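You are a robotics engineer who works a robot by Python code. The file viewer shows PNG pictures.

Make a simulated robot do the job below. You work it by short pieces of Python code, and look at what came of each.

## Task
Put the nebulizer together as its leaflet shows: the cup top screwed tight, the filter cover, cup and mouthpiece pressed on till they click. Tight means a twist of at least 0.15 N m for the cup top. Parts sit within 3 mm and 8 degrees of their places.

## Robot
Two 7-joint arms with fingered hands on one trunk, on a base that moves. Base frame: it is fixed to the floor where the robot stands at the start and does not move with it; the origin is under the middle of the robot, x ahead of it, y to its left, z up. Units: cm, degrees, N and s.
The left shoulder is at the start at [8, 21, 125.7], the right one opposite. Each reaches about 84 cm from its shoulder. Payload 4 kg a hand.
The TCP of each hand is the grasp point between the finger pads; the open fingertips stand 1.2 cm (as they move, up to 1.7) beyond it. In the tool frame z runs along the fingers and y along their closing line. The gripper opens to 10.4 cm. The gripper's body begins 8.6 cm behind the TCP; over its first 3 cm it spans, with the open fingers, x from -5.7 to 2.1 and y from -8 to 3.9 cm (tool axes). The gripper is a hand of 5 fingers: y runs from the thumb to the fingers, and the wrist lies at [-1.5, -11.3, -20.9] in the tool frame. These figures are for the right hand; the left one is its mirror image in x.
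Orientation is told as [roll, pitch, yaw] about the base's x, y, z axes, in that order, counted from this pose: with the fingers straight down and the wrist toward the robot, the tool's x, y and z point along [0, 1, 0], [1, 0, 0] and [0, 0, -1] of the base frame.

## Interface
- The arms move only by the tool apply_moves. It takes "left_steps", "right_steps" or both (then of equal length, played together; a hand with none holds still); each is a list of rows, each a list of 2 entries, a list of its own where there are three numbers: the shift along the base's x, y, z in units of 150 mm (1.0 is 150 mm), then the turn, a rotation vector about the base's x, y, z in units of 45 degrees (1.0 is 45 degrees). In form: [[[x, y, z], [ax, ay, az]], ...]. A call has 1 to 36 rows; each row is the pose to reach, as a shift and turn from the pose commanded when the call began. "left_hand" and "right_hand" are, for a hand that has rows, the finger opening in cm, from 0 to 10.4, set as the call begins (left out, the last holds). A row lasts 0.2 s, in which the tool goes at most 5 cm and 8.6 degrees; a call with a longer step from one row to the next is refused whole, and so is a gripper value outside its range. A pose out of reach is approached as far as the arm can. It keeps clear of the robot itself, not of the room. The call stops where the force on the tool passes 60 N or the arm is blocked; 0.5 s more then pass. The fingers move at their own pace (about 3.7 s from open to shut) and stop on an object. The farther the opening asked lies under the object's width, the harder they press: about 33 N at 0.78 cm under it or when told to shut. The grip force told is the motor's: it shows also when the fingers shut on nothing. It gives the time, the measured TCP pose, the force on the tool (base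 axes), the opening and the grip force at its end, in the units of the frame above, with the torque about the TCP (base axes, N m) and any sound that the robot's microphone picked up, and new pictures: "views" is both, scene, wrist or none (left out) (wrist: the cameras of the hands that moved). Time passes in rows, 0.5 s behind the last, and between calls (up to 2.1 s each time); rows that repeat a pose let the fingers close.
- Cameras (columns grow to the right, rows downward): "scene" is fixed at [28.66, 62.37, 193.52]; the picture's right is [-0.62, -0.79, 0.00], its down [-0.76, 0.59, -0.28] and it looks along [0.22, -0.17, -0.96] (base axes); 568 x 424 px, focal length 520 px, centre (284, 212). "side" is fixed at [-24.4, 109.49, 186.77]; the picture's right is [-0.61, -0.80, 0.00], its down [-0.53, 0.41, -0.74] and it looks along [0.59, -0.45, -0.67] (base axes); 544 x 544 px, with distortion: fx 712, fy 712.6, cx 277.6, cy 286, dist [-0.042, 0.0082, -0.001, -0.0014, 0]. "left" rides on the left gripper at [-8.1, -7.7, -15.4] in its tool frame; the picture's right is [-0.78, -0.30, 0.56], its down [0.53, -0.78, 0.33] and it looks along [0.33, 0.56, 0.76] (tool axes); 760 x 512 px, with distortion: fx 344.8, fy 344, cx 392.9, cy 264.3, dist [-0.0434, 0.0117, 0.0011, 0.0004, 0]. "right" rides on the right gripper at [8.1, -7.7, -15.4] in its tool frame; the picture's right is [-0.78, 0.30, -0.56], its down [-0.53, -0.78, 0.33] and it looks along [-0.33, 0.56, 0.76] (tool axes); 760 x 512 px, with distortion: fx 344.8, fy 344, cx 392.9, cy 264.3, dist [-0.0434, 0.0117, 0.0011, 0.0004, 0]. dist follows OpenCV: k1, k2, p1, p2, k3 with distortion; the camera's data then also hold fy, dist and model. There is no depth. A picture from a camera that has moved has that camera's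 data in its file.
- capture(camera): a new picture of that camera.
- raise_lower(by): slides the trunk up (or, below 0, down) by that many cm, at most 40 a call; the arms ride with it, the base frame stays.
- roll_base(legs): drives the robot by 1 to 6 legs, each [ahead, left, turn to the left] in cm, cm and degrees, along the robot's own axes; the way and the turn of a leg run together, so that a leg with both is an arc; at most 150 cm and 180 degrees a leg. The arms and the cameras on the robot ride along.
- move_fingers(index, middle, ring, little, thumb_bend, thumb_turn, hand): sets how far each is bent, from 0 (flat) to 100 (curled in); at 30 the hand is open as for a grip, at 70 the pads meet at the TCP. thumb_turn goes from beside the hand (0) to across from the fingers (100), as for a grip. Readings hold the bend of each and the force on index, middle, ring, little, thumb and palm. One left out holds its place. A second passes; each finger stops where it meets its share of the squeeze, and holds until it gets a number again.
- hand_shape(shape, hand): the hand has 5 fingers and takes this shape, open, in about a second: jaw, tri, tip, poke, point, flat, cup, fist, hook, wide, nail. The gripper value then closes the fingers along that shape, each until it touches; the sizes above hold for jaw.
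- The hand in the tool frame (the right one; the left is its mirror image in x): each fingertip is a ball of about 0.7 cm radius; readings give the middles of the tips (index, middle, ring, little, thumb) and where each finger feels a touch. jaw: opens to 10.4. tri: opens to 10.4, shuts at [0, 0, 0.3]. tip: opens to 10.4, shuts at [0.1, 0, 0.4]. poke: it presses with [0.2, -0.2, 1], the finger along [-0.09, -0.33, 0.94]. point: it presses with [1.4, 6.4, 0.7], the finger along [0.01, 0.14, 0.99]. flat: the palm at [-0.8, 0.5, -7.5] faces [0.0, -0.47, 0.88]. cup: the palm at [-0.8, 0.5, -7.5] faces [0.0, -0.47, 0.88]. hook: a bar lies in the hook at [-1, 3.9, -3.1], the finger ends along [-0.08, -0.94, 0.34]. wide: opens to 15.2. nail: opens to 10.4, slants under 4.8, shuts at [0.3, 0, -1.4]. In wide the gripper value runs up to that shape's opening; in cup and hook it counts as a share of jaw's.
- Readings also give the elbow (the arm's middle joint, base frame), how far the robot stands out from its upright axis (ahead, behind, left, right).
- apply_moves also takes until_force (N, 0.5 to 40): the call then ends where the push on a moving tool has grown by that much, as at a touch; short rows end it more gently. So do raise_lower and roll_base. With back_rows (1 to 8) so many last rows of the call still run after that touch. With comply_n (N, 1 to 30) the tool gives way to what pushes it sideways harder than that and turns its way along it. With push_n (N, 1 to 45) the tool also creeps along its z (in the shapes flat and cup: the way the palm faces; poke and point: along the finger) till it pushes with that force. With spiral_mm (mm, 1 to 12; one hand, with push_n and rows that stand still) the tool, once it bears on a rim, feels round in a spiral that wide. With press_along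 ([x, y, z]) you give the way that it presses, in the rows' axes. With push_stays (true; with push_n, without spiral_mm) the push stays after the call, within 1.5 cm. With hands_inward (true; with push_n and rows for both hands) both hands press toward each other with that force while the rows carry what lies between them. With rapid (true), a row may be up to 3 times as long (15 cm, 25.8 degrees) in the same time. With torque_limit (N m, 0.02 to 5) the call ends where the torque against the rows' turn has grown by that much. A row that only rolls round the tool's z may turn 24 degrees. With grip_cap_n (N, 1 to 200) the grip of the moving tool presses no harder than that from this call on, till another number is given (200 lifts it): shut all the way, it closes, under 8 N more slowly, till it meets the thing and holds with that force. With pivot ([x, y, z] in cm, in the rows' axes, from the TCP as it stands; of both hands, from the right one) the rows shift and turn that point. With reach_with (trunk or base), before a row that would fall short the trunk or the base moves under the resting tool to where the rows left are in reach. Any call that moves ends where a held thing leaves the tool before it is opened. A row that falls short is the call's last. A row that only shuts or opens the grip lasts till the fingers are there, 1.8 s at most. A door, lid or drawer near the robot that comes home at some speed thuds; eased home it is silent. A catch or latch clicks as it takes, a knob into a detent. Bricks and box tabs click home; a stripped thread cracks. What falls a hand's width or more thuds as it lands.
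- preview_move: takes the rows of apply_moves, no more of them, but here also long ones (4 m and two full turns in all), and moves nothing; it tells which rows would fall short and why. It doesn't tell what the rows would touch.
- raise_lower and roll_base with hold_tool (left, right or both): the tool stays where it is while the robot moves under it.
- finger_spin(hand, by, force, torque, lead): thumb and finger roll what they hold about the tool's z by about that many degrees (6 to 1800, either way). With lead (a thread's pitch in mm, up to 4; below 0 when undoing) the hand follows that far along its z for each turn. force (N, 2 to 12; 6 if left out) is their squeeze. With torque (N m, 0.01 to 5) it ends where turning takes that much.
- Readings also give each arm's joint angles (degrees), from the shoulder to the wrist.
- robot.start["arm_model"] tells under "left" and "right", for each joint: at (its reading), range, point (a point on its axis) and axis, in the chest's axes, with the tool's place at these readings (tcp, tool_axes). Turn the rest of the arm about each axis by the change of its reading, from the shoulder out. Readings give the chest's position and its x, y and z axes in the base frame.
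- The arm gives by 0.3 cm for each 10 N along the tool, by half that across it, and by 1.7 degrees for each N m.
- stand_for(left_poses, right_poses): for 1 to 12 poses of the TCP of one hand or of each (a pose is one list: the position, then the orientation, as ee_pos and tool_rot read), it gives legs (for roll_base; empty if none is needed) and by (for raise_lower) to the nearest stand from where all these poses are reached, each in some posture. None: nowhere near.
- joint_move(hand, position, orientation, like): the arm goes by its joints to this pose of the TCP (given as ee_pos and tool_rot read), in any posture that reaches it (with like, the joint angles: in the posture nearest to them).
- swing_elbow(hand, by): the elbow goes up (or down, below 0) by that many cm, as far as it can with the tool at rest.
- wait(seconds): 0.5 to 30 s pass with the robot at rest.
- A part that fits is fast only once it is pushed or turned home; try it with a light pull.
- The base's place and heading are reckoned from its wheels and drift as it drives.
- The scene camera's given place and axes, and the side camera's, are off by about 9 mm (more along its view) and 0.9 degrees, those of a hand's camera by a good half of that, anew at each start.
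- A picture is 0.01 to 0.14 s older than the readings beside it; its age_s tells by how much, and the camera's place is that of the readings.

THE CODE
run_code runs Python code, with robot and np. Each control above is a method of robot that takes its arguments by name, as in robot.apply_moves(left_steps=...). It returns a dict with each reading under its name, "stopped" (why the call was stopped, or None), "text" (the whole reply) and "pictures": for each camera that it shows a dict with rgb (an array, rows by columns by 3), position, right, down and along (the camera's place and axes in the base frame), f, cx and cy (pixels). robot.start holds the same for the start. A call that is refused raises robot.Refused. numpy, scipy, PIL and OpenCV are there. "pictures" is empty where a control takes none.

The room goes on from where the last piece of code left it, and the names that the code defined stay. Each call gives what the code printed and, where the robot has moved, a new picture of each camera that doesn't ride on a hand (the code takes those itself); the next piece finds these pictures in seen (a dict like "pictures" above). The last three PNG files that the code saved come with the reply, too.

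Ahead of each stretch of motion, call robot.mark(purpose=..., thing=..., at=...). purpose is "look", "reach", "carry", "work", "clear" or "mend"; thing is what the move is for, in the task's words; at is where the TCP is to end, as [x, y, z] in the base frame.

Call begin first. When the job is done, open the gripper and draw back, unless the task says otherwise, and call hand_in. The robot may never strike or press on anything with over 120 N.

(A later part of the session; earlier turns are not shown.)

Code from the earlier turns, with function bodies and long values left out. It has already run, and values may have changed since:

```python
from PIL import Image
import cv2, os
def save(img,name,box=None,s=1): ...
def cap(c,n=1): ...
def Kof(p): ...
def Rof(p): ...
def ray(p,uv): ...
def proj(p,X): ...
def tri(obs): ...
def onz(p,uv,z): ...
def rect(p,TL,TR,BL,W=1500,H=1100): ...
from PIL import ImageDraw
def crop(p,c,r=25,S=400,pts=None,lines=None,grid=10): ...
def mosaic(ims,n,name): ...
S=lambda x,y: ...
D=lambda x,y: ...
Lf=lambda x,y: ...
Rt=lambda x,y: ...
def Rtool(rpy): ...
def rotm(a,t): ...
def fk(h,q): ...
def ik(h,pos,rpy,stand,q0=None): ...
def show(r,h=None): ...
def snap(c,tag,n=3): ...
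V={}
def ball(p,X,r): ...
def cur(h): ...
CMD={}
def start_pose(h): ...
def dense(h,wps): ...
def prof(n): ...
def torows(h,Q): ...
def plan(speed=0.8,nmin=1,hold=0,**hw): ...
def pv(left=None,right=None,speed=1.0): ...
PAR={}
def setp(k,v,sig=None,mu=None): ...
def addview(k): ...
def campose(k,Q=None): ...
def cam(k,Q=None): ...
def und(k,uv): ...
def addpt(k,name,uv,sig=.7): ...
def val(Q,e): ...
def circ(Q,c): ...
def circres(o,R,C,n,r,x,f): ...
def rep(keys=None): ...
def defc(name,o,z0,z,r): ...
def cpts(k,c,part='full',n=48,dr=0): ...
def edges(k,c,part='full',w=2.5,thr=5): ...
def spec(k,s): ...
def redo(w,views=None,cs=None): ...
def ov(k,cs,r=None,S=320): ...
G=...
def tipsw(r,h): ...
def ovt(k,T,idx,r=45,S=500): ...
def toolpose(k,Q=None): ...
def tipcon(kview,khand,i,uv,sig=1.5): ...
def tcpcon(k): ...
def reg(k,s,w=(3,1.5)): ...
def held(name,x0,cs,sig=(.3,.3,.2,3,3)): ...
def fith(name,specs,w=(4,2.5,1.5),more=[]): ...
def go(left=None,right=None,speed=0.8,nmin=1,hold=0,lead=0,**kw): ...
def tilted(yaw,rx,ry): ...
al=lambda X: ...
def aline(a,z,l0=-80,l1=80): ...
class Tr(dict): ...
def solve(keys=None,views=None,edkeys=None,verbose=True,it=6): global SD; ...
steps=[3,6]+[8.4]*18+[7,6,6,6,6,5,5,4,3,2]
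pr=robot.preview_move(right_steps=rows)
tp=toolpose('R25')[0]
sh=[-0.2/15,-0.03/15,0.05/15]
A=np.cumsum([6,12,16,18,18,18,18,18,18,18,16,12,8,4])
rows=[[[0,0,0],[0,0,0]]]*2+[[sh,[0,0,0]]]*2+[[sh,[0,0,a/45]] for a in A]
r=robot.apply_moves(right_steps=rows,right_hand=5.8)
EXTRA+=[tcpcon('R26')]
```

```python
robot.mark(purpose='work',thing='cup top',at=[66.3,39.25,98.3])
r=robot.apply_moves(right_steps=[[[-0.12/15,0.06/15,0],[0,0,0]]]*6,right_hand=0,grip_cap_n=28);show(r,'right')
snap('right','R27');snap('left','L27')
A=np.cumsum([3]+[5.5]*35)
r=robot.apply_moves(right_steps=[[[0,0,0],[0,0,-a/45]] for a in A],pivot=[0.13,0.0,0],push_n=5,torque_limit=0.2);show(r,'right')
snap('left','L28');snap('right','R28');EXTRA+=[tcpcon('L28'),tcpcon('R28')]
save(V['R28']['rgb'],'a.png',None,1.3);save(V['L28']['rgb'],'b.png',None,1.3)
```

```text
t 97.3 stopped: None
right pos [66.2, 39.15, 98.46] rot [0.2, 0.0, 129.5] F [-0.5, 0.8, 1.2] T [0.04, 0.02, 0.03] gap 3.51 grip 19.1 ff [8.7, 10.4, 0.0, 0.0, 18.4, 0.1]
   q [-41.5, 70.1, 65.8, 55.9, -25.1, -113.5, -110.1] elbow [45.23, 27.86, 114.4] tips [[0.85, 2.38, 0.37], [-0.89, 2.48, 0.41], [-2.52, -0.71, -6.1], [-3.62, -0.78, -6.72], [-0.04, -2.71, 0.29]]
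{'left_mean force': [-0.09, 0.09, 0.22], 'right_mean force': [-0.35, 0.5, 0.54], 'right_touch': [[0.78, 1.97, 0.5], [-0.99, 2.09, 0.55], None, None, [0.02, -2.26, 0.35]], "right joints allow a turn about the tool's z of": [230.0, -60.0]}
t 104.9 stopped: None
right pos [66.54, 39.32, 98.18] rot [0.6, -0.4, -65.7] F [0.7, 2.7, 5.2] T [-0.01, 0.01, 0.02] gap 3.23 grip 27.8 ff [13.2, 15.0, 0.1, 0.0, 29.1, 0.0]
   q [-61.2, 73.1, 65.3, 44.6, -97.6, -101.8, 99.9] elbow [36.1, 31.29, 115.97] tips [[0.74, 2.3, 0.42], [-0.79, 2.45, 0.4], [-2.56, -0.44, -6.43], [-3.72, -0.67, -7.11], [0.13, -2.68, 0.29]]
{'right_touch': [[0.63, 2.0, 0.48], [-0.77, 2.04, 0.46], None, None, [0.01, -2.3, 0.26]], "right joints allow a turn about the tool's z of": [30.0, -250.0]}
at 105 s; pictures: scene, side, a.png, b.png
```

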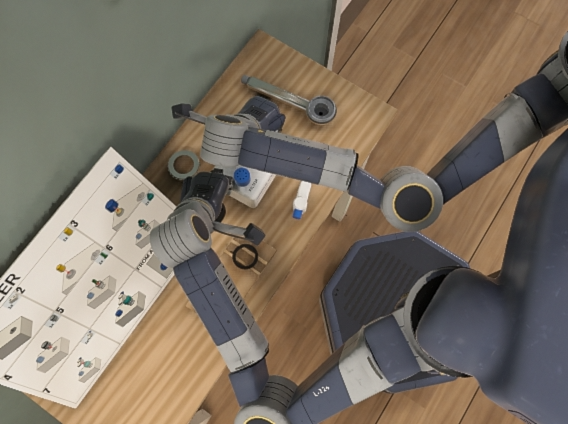

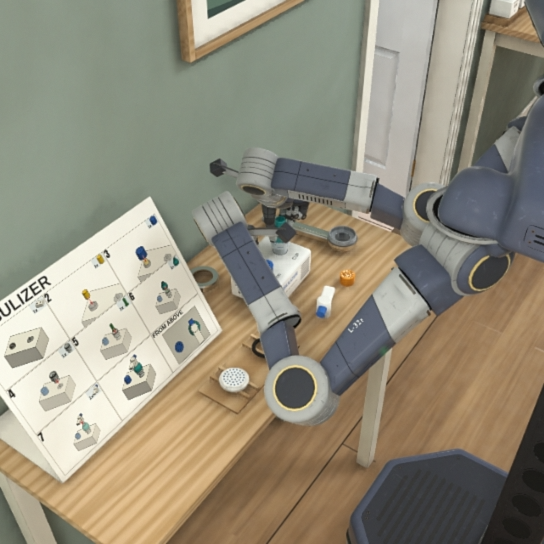

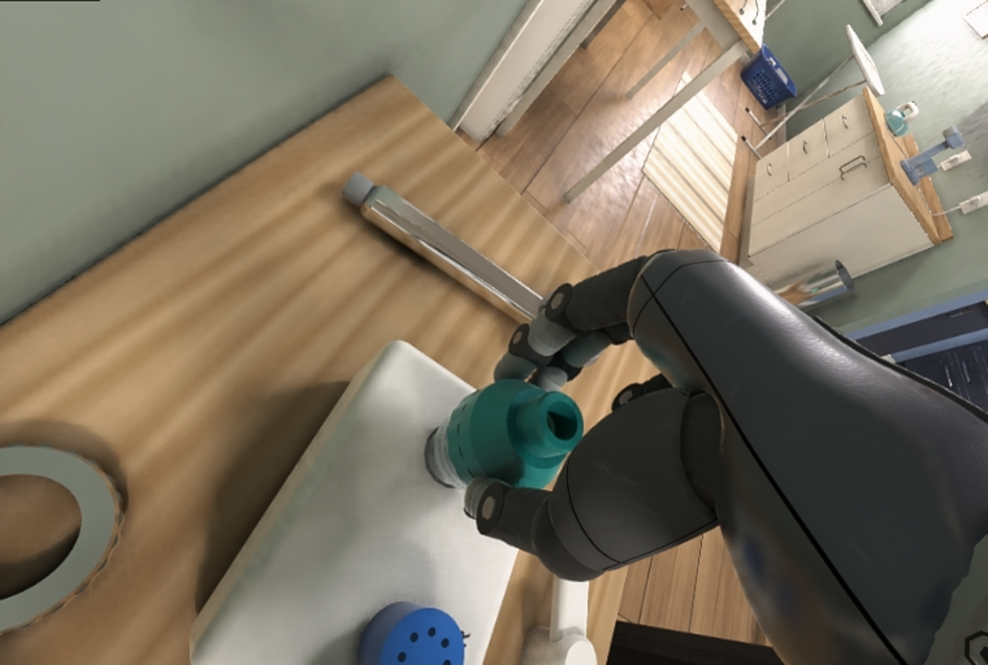

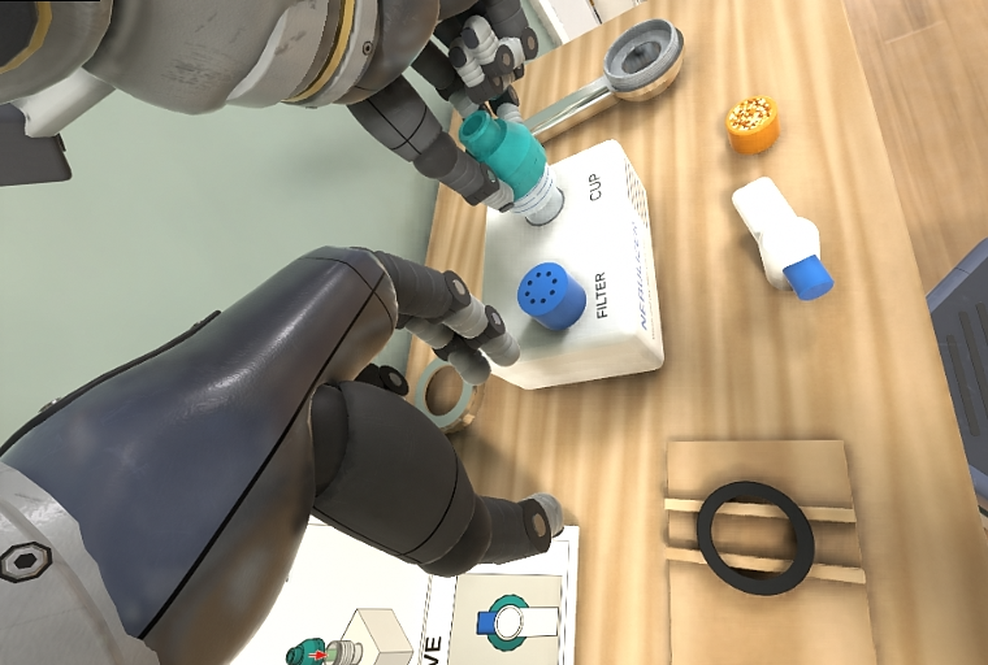

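```python
reg('L28','moT:f orT H6covT H6covB:n cpD:n');reg('R28','H6covT cpD:-60,60')
held('H17',[66.38,39.25,96.92],G['ct'],(.3,.3,.3,2,2))
fith('H17',{'R28':'ctI ctT:f ctC:n ctS:-50,75 ctB:-45,45','L28':'ctI ctT:f ctB:20,80'})
mosaic([crop(V[k],(395,130),55,500) for k in ['L25','L28']]+[ov('L28',['H17'+c for c in G['ct']],55,500)]+[crop(V[k],(385,335),65,500) for k in ['R25','R27','R28']],3,'a.png')
```

```text
L28 [-0.01 -0.01  0.04 -0.06 -0.01  0.04] tool [57.93 53.97 99.97] [ -0.17   0.12 -44.85]
R28 [ 0.09  0.01  0.04 -0.01 -0.06  0.02] tool [66.59 39.19 98.27] [  0.63  -0.37 -65.68]
H17 [ 6.637e+01  3.926e+01  9.699e+01 -1.700e-01 -6.000e-02] +- [0.03 0.03 0.01 0.48 0.44]
at 105 s; pictures: a.png
```

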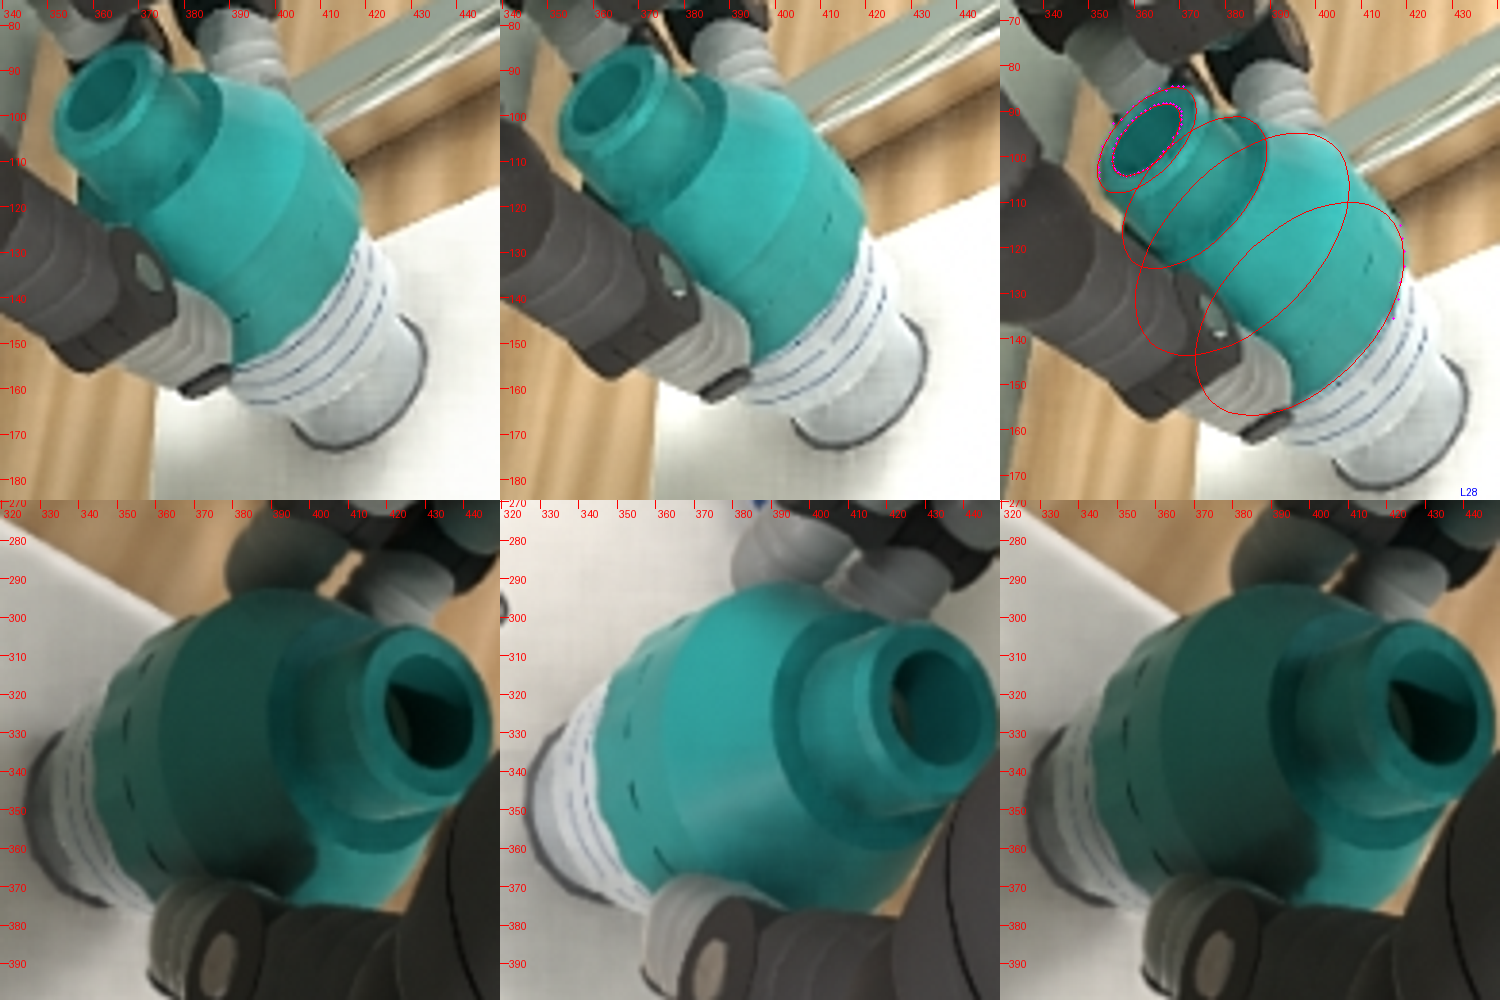

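```python
def unwrap(k,xy,r_,z0,z1,W=1440,H=200):
    p=cam(k);th,z=np.meshgrid(np.radians(np.linspace(0,360,W)),np.linspace(z1,z0,H))
    X=np.c_[xy[0]+r_*np.cos(th).ravel(),xy[1]+r_*np.sin(th).ravel(),z.ravel()];u=proj(p,X).astype(np.float32)
    im=cv2.remap(p['rgb'],u[:,0].reshape(H,W),u[:,1].reshape(H,W),cv2.INTER_CUBIC)
    d=p['position'][:2]-xy;vis=np.cos(th-np.arctan2(d[1],d[0]))>.15
    return im*vis[...,None]
reg('L27','moT:f orT H6covT H6covB:n cpD:n')
ims=[]
for k in ['L16','L20','L23','L24','L25','L27','L28']:
    im=crop(V[k],(408,152),24,400);a=np.array(im).astype(float);a=np.clip((a-140)*2.2,0,255);im=Image.fromarray(a.astype(np.uint8));ImageDraw.Draw(im).text((360,385),k,fill='blue');ims.append(im)
mosaic(ims,4,'a.png')
ims=[]
for k in ['R23','R24','R26','R27','R25','R28']:
    im=crop(V[k],(340,348),36,500);a=np.array(im).astype(float);a=np.clip((a-(100 if k not in('R25','R28') else 30))*2,0,255);im=Image.fromarray(a.astype(np.uint8));ImageDraw.Draw(im).text((460,485),k,fill='yellow');ims.append(im)
mosaic(ims,3,'b.png')
```

```text
L27 [-0.06  0.01  0.06  0.01  0.07  0.02] tool [ 57.88  53.94 100.01] [ -0.12   0.14 -44.81]
at 105 s; pictures: a.png, b.png
```

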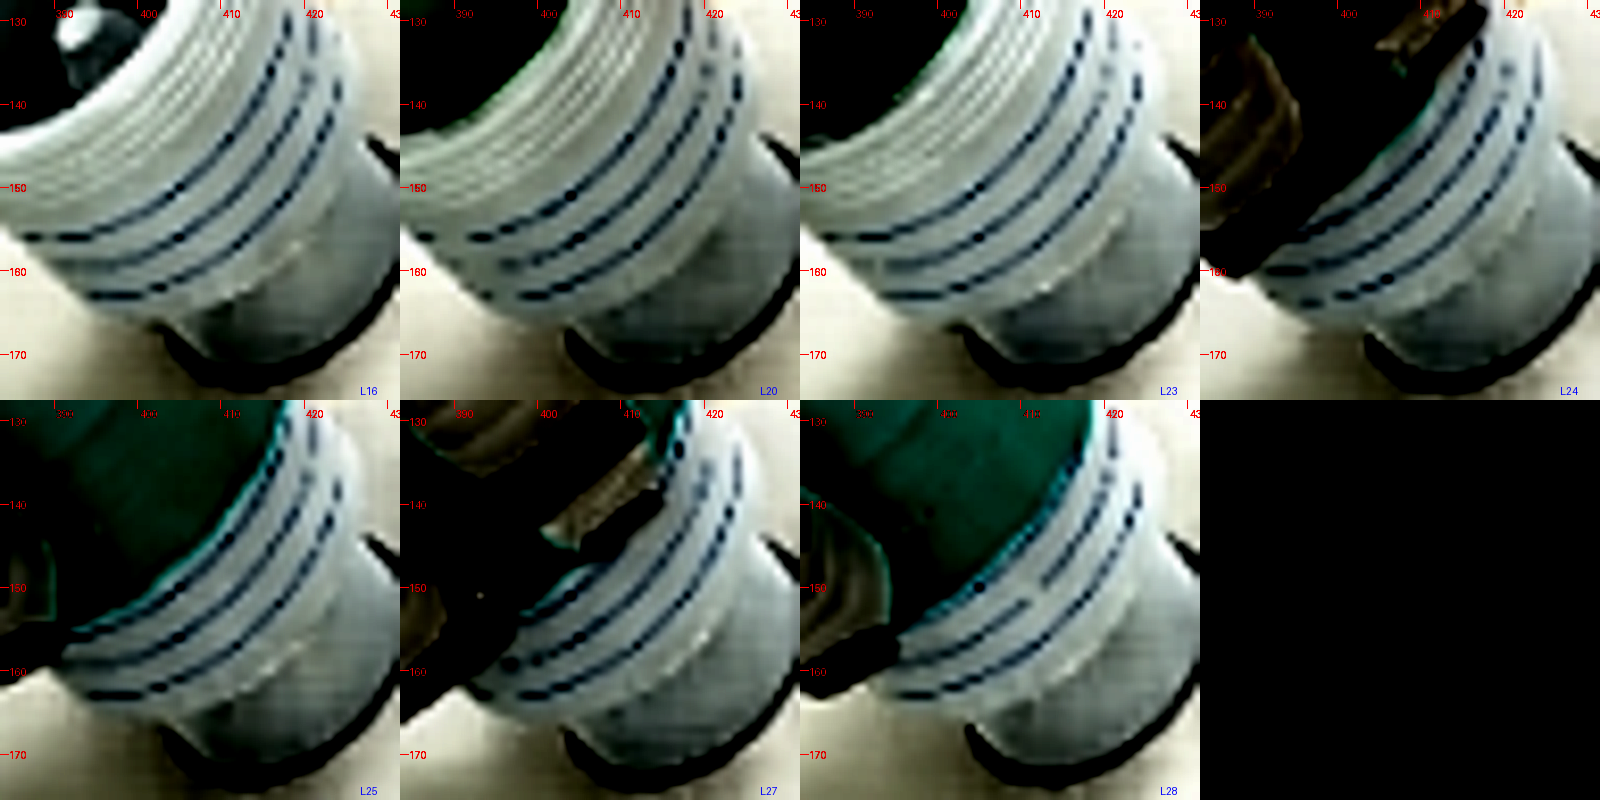

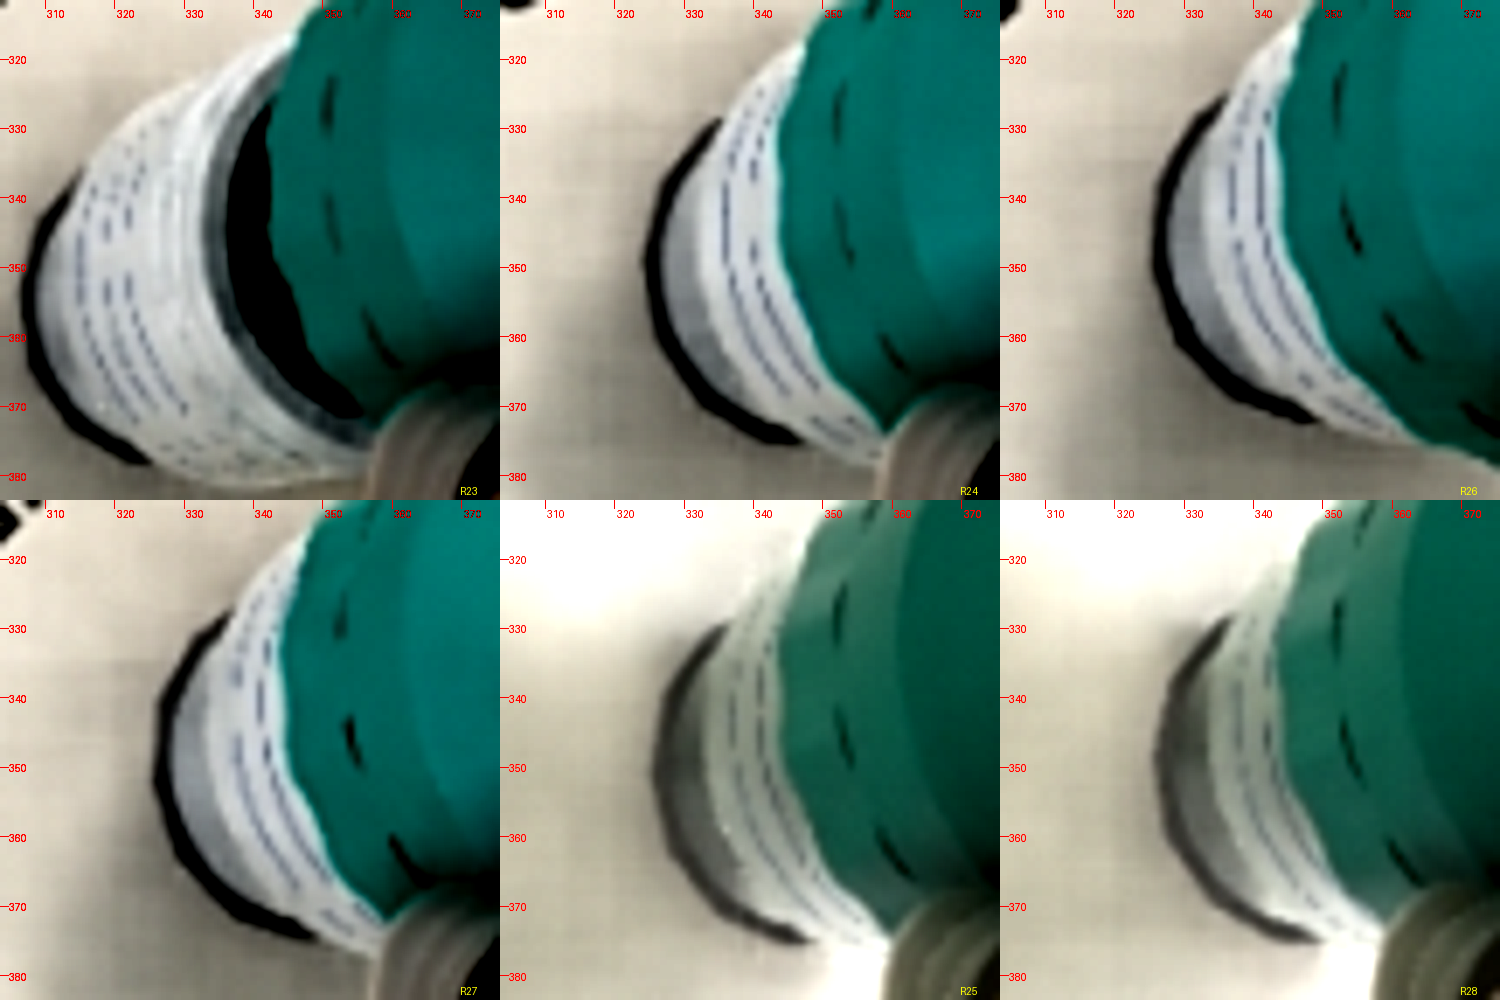

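```python
robot.mark(purpose='work',thing='cup top',at=[66.3,39.25,98.2])
sh=[-0.2/15,-0.02/15,0.1/15]
A=np.cumsum([6,12,16,18,18,18,18,18,18,17,14,11,7,4]);print(A[-1])
rows=[[[0,0,0],[0,0,0]]]*1+[[sh,[0,0,0]]]*2+[[sh,[0,0,a/45]] for a in A]
r=robot.apply_moves(right_steps=rows,right_hand=5.8);show(r,'right')
r=robot.apply_moves(right_steps=[[[-0.05/15,0.04/15,0],[0,0,0]]]*6,right_hand=0,grip_cap_n=28);show(r,'right')
snap('right','R29')
A=np.cumsum([3]+[5.5]*35)
r=robot.apply_moves(right_steps=[[[0,0,0],[0,0,-a/45]] for a in A],pivot=[0.13,0.0,0],push_n=5,torque_limit=0.2);show(r,'right')
snap('left','L30');snap('right','R30');EXTRA+=[tcpcon('L30'),tcpcon('R30')]
save(V['R30']['rgb'],'a.png',None,1.3);save(V['L30']['rgb'],'b.png',None,1.3)
mosaic([crop(V[k],(395,130),55,500) for k in ['L28','L30']]+[crop(V[k],(385,335),65,500) for k in ['R29','R30']],2,'c.png')
```

```text
195
t 110.0 stopped: None
right pos [66.37, 39.16, 98.14] rot [0.3, -0.2, 129.5] F [0.2, -0.8, -0.3] T [0.02, 0.01, 0.0] gap 5.82 grip 0.1 ff [0.1, 0.1, 0.0, 0.1, 0.0, 0.0]
   q [-39.0, 66.1, 57.0, 55.7, -15.0, -114.8, -105.7] elbow [45.56, 26.65, 112.32] tips [[0.91, 3.56, 0.39], [-0.88, 3.52, 0.4], [-2.51, -0.73, -5.54], [-3.69, -0.77, -6.24], [-0.06, -3.68, 0.26]]
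{"right joints allow a turn about the tool's z of": [230.0, -60.0]}
t 112.4 stopped: None
right pos [66.24, 39.25, 98.16] rot [0.4, 0.1, 129.2] F [0.7, 1.0, 0.7] T [-0.07, -0.07, 0.0] gap 3.52 grip 19.4 ff [8.0, 10.5, 0.0, 0.0, 18.0, 0.0]
   q [-39.3, 66.0, 56.9, 55.9, -15.1, -114.7, -105.4] elbow [45.79, 26.43, 112.48] tips [[0.94, 2.39, 0.43], [-0.87, 2.5, 0.4], [-2.51, -0.47, -6.43], [-3.64, -0.49, -6.94], [0.04, -2.79, 0.34]]
{'left_mean force': [0.1, -0.08, 0.01], 'right_mean force': [-0.46, 1.23, 0.15], 'right_touch': [[0.68, 2.1, 0.43], [-0.81, 2.11, 0.33], None, None, [-0.01, -2.27, 0.4]], "right joints allow a turn about the tool's z of": [230.0, -60.0]}
t 118.4 stopped: stopped in row 25 (right hand): the torque grew by the amount asked; the commanded pose is now the measured one
right pos [66.47, 39.6, 98.21] rot [0.4, -0.2, 0.9] F [1.8, 1.1, 1.4] T [0.01, -0.01, 0.16] gap 3.25 grip 27.6 ff [13.3, 15.0, 0.1, 0.0, 26.0, 0.1]
   q [-76.7, 57.6, 64.6, 84.3, -67.0, -73.2, 22.9] elbow [28.38, 27.44, 109.1] tips [[1.04, 2.35, 0.4], [-0.66, 2.61, 0.42], [-2.53, -0.33, -6.48], [-3.64, -0.49, -6.94], [-0.13, -2.68, 0.25]]
{'right_touch': [[0.78, 1.91, 0.46], [-0.58, 2.15, 0.53], None, None, [-0.1, -2.28, 0.31]], "right joints allow a turn about the tool's z of": [100.0, -180.0], 'stopped in row 25 (right hand)': 'the torque grew by the amount asked; the commanded pose is now the measured one'}
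at 118 s; pictures: scene, side, a.png, b.png, c.png
```

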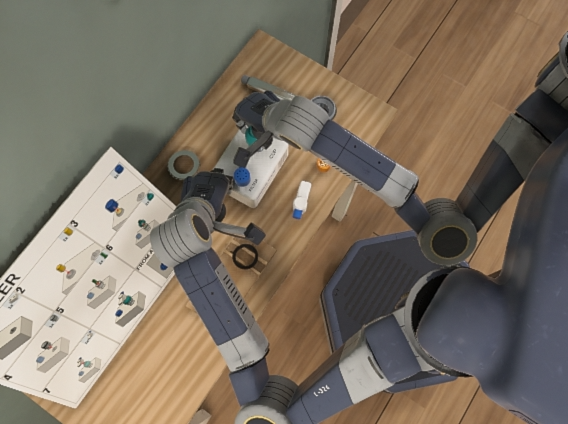

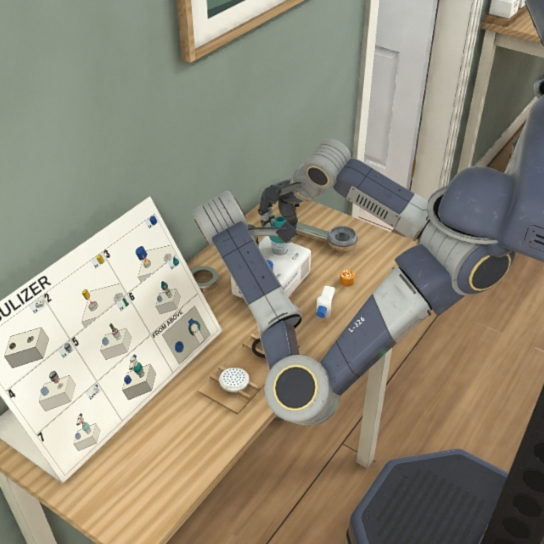

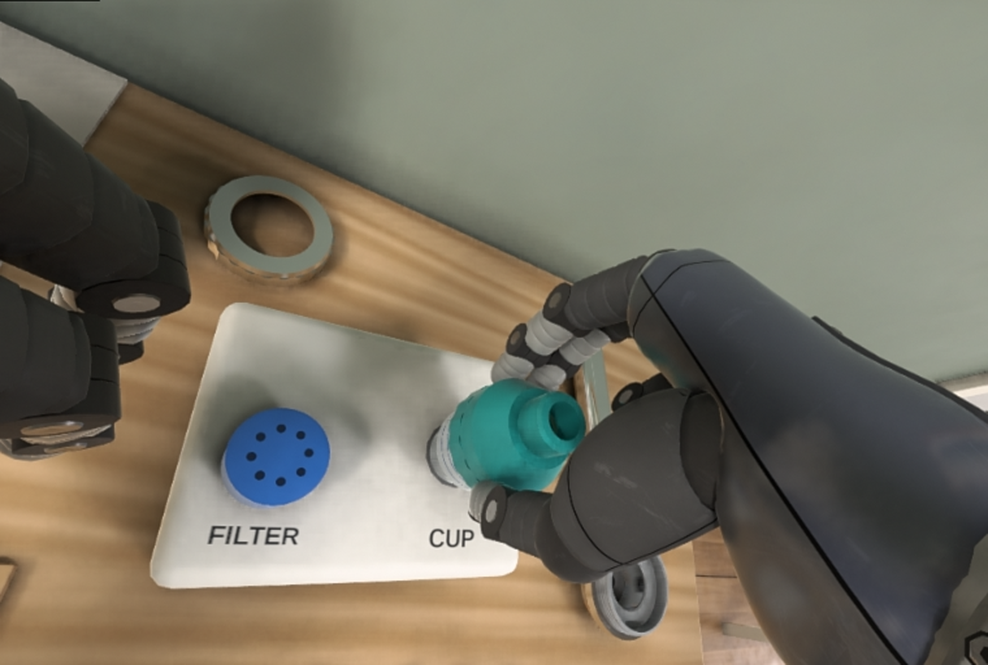

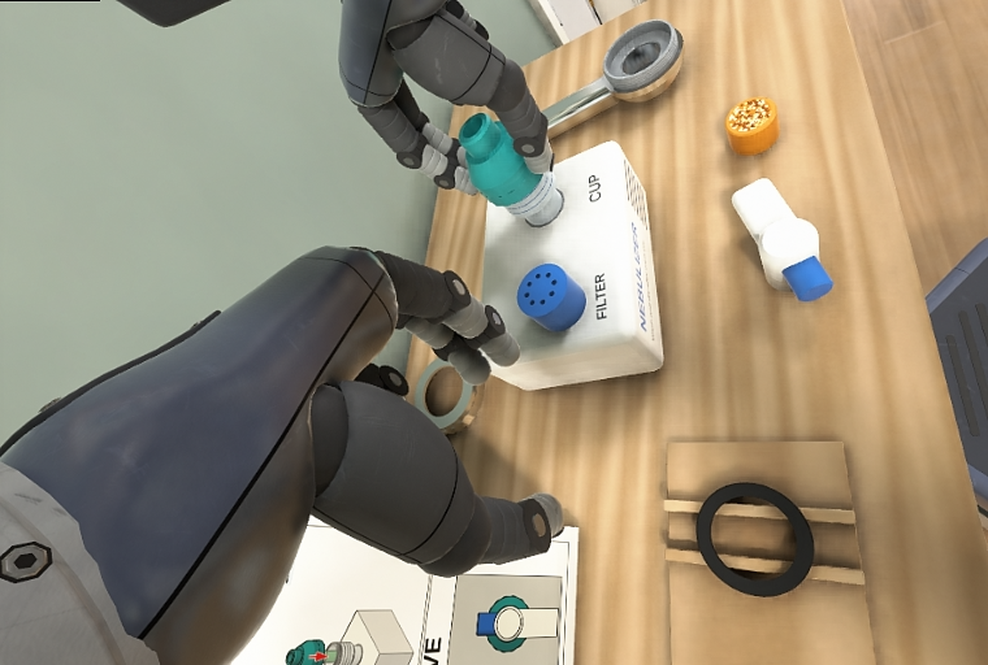

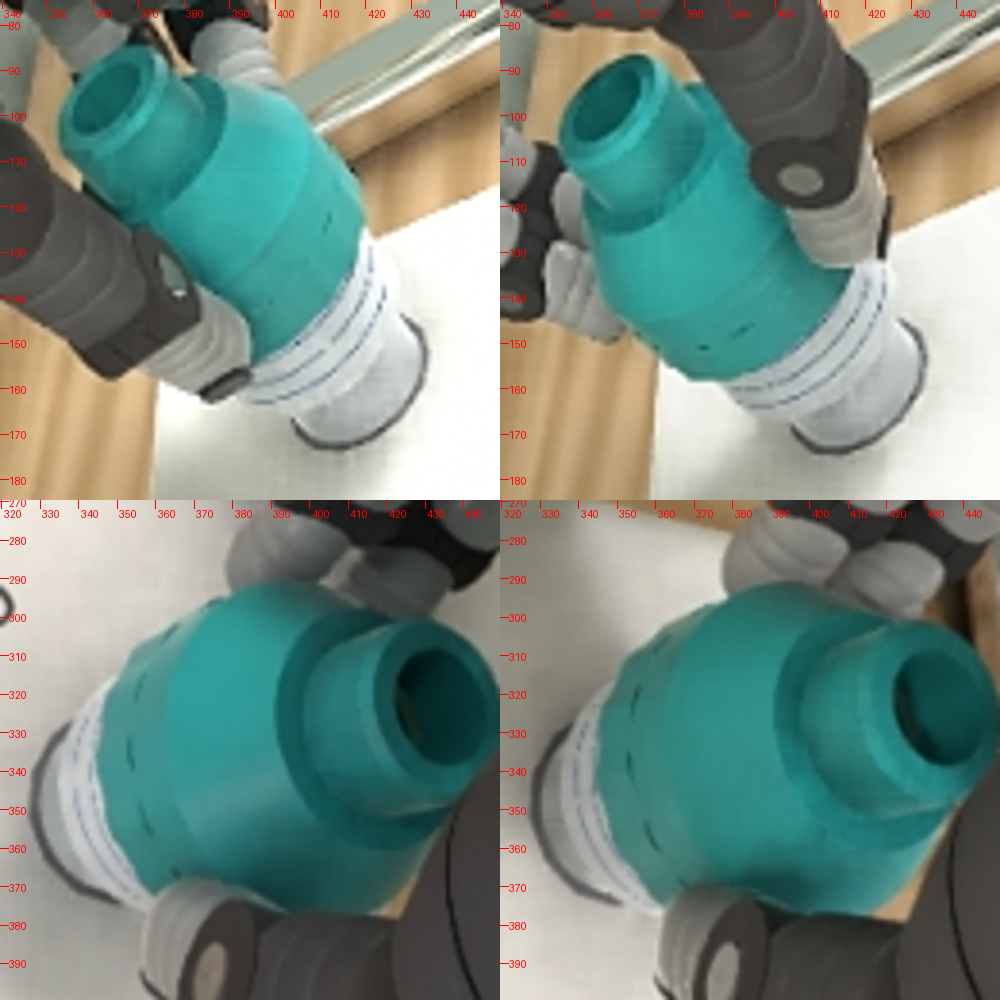

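```python
robot.mark(purpose='work',thing='cup top',at=[66.45,39.5,98.1])
A=[1,2,3,3.5]
r=robot.apply_moves(right_steps=[[[0,0,0],[0,0,-a/45]] for a in A],pivot=[-0.1,-0.2,0],push_n=5,torque_limit=0.14);show(r,'right')
print([robot.capture(camera='left')['right_ft_torque'][2] for i in range(6)])
snap('left','L31');snap('right','R31');EXTRA+=[tcpcon('L31'),tcpcon('R31')]
reg('L31','moT:f orT H6covT H6covB:n cpD:n');reg('R31','H6covT cpD:-60,60')
held('H18',[66.38,39.25,96.88],G['ct'],(.3,.3,.3,2,2))
fith('H18',{'R31':'ctI ctT:f ctC:n ctS:-50,75 ctB:-45,45','L31':'ctI ctT:f ctB:-60,30'})
mosaic([ov('L31',['H6covT','H6covB','cpD'],None,500),ov('L31',['moT','orT'],None,500)]+[crop(V[k],(385,335),65,500) for k in ['R30','R31']],2,'c.png')
```

```text
t 119.7 stopped: None
right pos [66.48, 39.61, 98.2] rot [0.7, -0.2, -2.3] F [2.7, -1.1, 4.8] T [0.01, -0.02, 0.27] gap 3.25 grip 28.0 ff [14.6, 15.3, 0.0, 0.0, 26.2, 0.1]
   q [-76.6, 57.9, 64.2, 83.1, -69.2, -73.9, 27.2] elbow [28.67, 27.58, 108.86] tips [[1.04, 2.35, 0.4], [-0.66, 2.61, 0.42], [-2.53, -0.33, -6.48], [-3.64, -0.49, -6.94], [-0.08, -2.82, 0.32]]
{'right_touch': [[0.72, 1.92, 0.46], [-0.66, 2.27, 0.51], None, None, [-0.15, -2.28, 0.39]], "right joints allow a turn about the tool's z of": [90.0, -180.0]}
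Traceback (most recent call last):
  File "code54", line 5, in <module>
    print([robot.capture(camera='left')['right_ft_torque'][2] for i in range(6)])
           ~~~~~~~~~~~~~~~~~~~~~~~~~~~~^^^^^^^^^^^^^^^^^^^
KeyError: 'right_ft_torque'
at 120 s; pictures: scene, side
```

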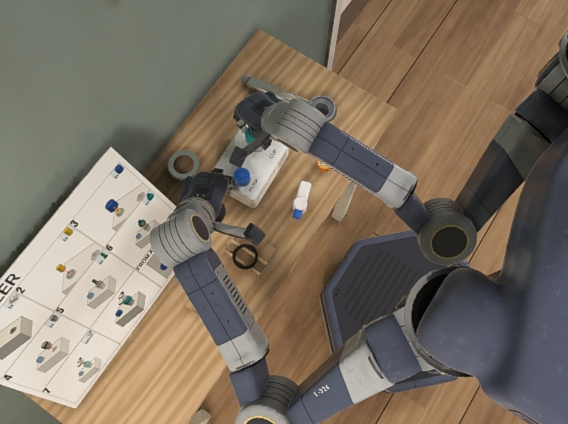

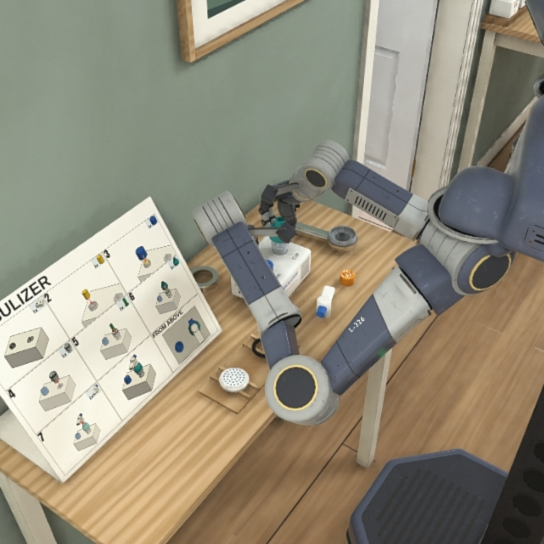

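```python
snap('left','L31');snap('right','R31');EXTRA+=[tcpcon('L31'),tcpcon('R31')]
reg('L31','moT:f orT H6covT H6covB:n cpD:n');reg('R31','H6covT cpD:-60,60')
held('H18',[66.38,39.25,96.88],G['ct'],(.3,.3,.3,2,2))
fith('H18',{'R31':'ctI ctT:f ctC:n ctS:-50,75 ctB:-45,45','L31':'ctI ctT:f ctB:-60,30'})
def topview(k,c,z,hd,half=7,S=500):
    p=cam(k);u,v=np.meshgrid(np.linspace(-half,half,S),np.linspace(half,-half,S));a=np.radians(hd)
    X=np.c_[(c[0]+u*np.cos(a)-v*np.sin(a)).ravel(),(c[1]+u*np.sin(a)+v*np.cos(a)).ravel(),np.full(S*S,z)];q=proj(p,X).astype(np.float32)
    im=Image.fromarray(cv2.remap(p['rgb'],q[:,0].reshape(S,S),q[:,1].reshape(S,S),cv2.INTER_CUBIC));d=ImageDraw.Draw(im)
    for t in range(-int(half),int(half)+1):
        x=(t+half)/2/half*(S-1);d.line([(x,S/2-4),(x,S/2+4)],fill='red');d.line([(S/2-4,x),(S/2+4,x)],fill='red')
    d.line([(0,S/2),(S,S/2)],fill='red');d.text((5,5),k,fill='blue');return im
mosaic([topview(k,PAR['mouth'],89.3,-51) for k in ['R1','L5','R14','L2','R2','R23']],3,'a.png')
mosaic([topview(k,[64.6,41.6],93.2,22,9.5,700) for k in ['R1','R31']],2,'b.png')
```

```text
L31 [ 0.09  0.07  0.09  0.03  0.01 -0.  ] tool [57.94 53.95 99.95] [ -0.25   0.12 -44.85]
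R31 [ 0.1   0.01 -0.08 -0.01 -0.09 -0.03] tool [66.5  39.48 98.13] [ 0.69 -0.11 -2.24]
H18 [ 6.637e+01  3.927e+01  9.693e+01 -2.600e-01  3.000e-02] +- [0.03 0.03 0.02 0.49 0.42]
at 120 s; pictures: a.png, b.png
```

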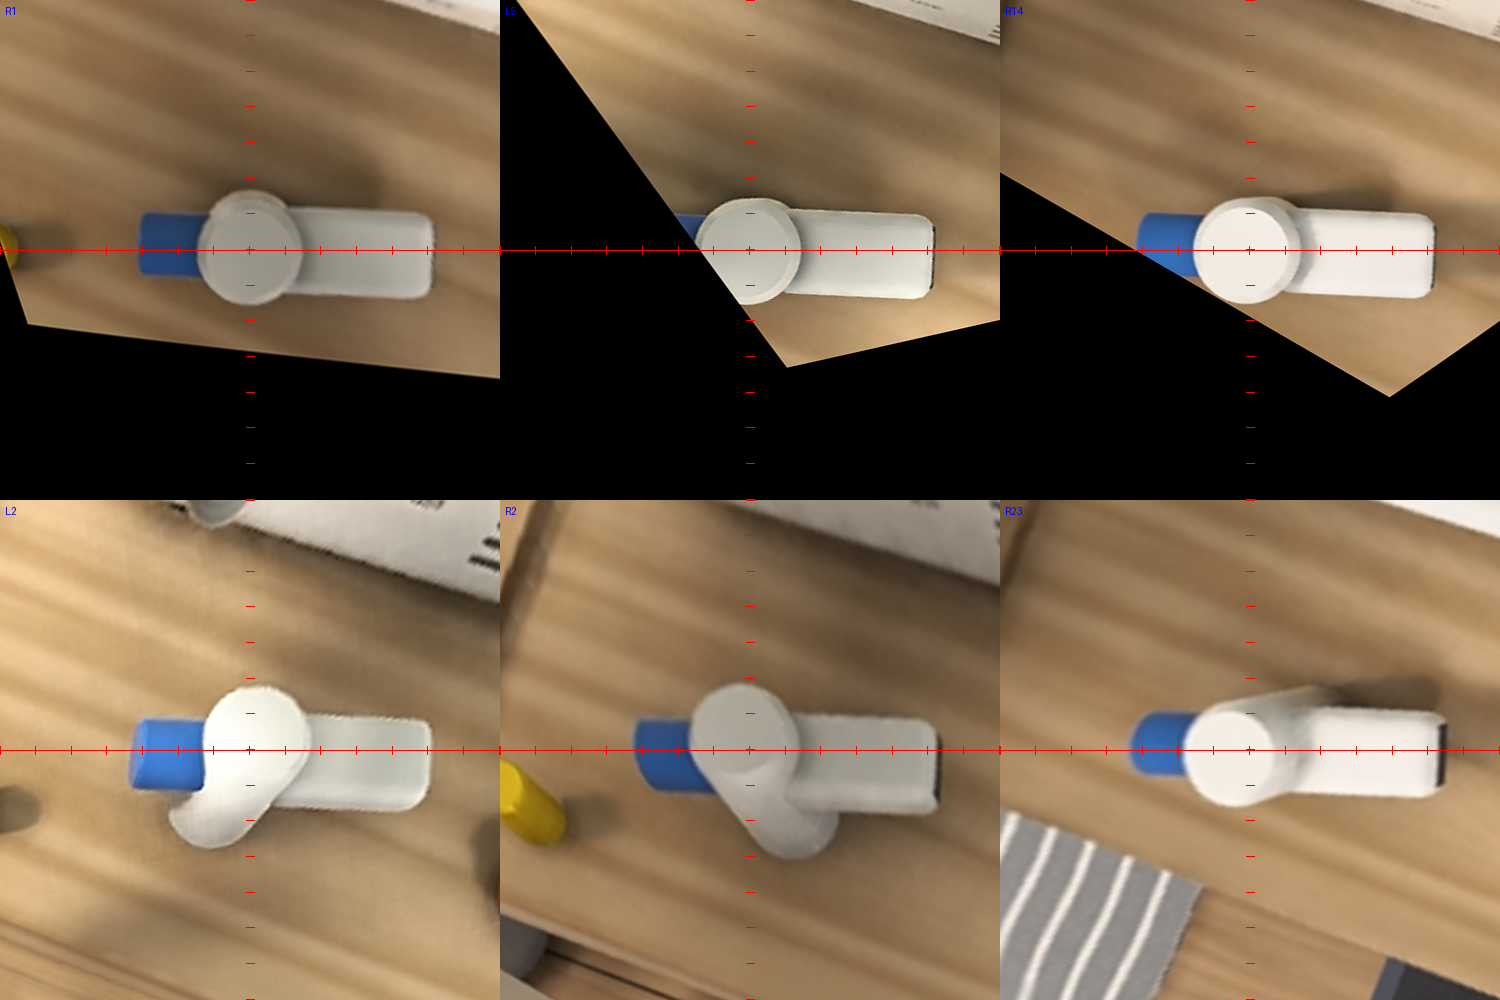

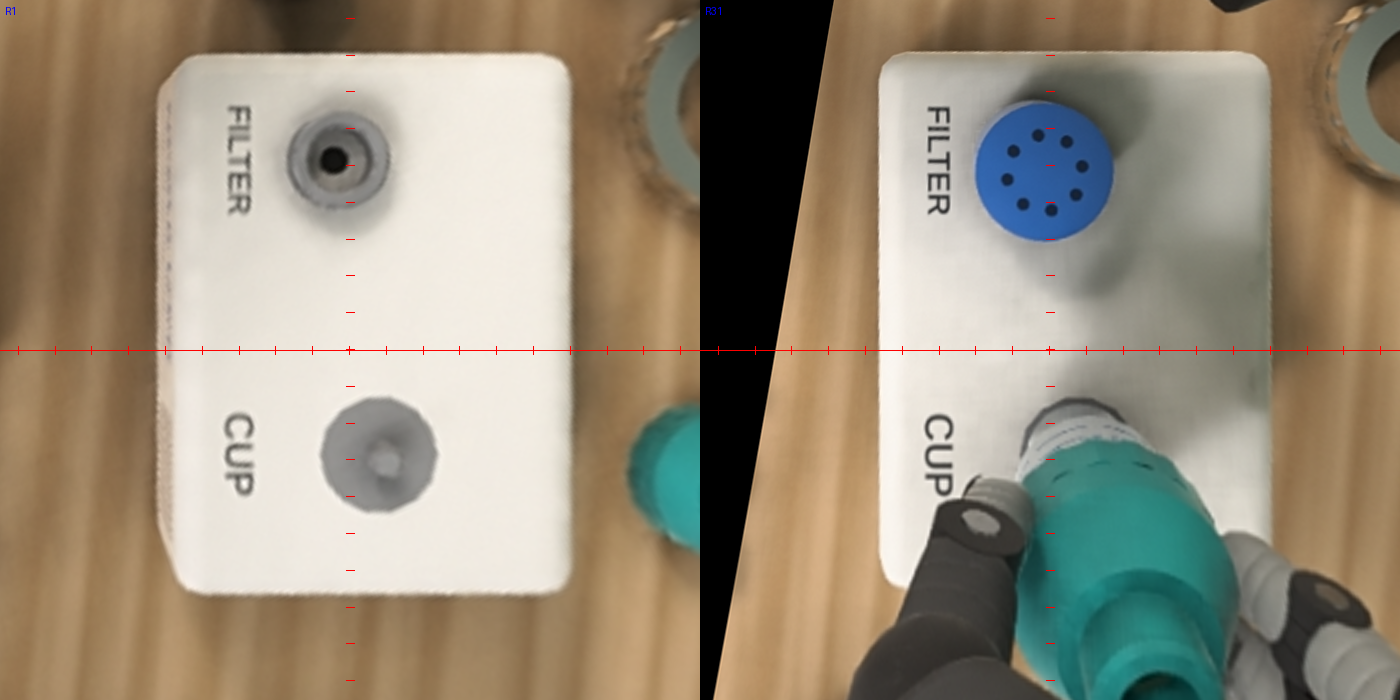

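```python
robot.mark(purpose='clear',thing='cup top',at=[67,20,104])
CMD['right']=None
r=go(right=[[66.45,39.45,103.6,1],[66.7,31,105,32],[67,20,104,72]],right_hand=6.0,lead=4,speed=.85)
snap('left','L32');snap('right','R32');EXTRA+=[tcpcon('L32'),tcpcon('R32')]
save(V['R32']['rgb'],'a.png',None,1.3)
pv(left=[[53,43,97.5,25],[51.85,39.45,93,45],[51.85,39.45,88.4,45],[51.85,39.45,95,40],[58,39.4,104,-20],[66.4,39.3,104,-60]],speed=1.5)
```

```text
t 125.4 stopped: None
right pos [67.04, 19.85, 103.75] rot [-0.4, 0.1, 71.7] F [0.1, -0.2, -0.6] T [-0.02, -0.02, 0.0] gap 6.03 grip 0.0 ff [0.0, 0.1, 0.1, 0.0, 0.0, 0.0]
   q [-43.9, 72.7, 78.5, 106.6, -38.1, -115.6, -99.1] elbow [44.01, 29.06, 116.28] tips [[0.84, 3.71, 0.38], [-0.87, 3.72, 0.44], [-2.5, -0.67, -5.51], [-3.58, -0.76, -6.23], [-0.07, -3.9, 0.32]]
{"right joints allow a turn about the tool's z of": [250.0, -90.0]}
left hand would fall short: row 8, 9, 10, 11, 12, 13 (row 8: the arm would meet the other arm; short by 2.4 cm and 11.0 degrees; another posture of the arm reaches the last pose; with reach_with the robot looks for a place from which the rows are in reach)
left fingertips at the last pose, as now bent (base frame): [[67.4, 35.9, 103.6], [68.9, 36.8, 103.6], [68.2, 41.2, 109.5], [69.1, 41.8, 110.2], [64.5, 42.5, 103.7]]
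at 125 s; pictures: scene, side, a.png
```

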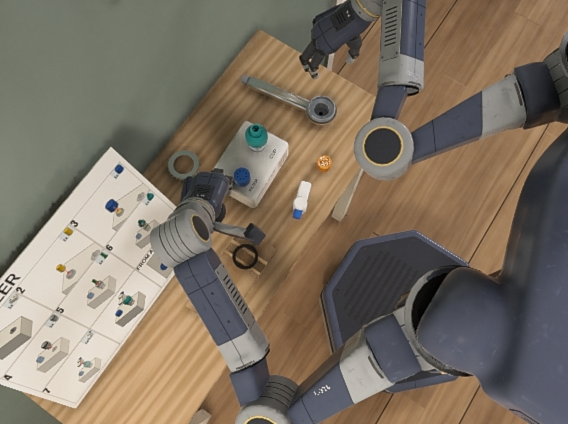

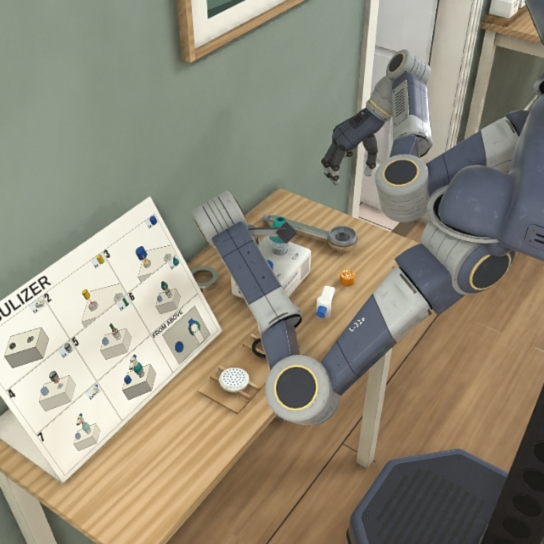

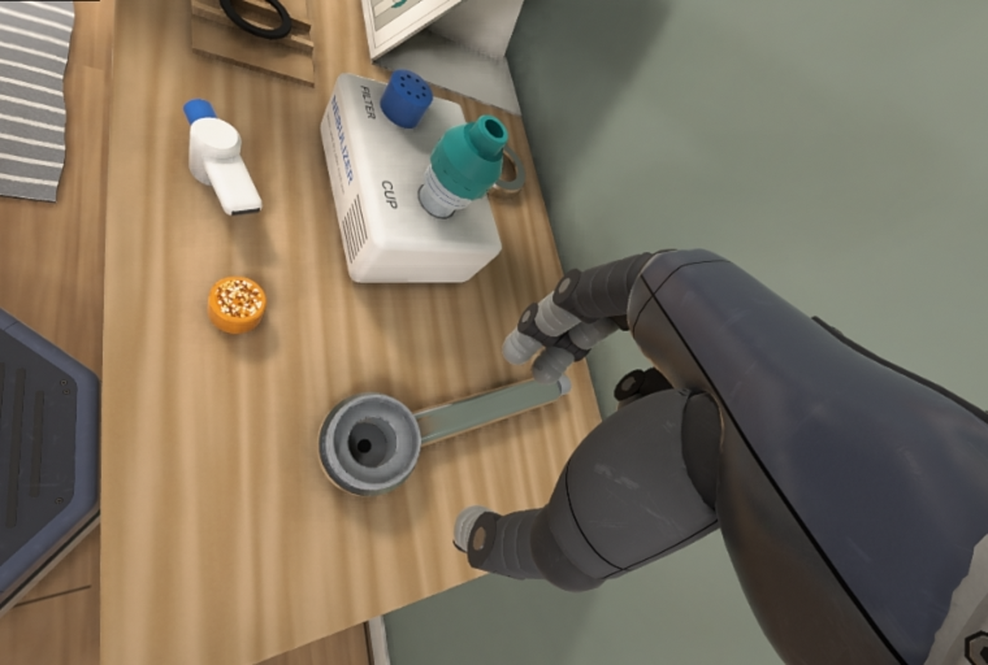

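```python
reg('L32','moT:f orT H6covT H6covB:n cpD:n');reg('R32','H6covT H6covB:n cpD:-60,60 moT orT orB:n')
held('H19',[66.38,39.25,96.9],G['ct'],(.3,.3,.3,2,2))
fith('H19',{'R32':'ctI ctT:f ctB:n','L32':'ctI ctT:f ctB:n'})
pv(right=[[56,31,98,52],[51.85,39.45,93,45],[51.85,39.45,88.4,45],[51.85,39.45,95,40],[58,39.4,104,-20],[66.4,39.3,104.3,-60],[66.4,39.3,101.5,-60]],speed=1.2)
```

```text
L32 [ 0.09  0.06  0.1   0.04  0.01 -0.01] tool [57.94 53.92 99.95] [ -0.22   0.13 -44.86]
R32 [ 0.07  0.01 -0.12 -0.09 -0.05  0.01] tool [ 66.98  19.89 103.74] [-0.41  0.18 71.76]
H19 [66.39 39.24 96.9  -0.13  0.14] +- [0.04 0.03 0.01 0.57 0.57]
right hand would fall short: row 9, 10, 11, 12, 13, 14, 15, 16 (row 9: the arm would meet the robot's body; short by 3.0 cm and 9.0 degrees; another posture of the arm reaches the last pose; with reach_with the robot looks for a place from which the rows are in reach)
right fingertips at the last pose, as now bent (base frame): [[69.0, 36.5, 100.8], [67.4, 35.6, 100.8], [63.9, 38.6, 106.7], [62.9, 38.2, 107.4], [64.5, 42.7, 100.9]]
at 125 s; pictures: scene, side
```

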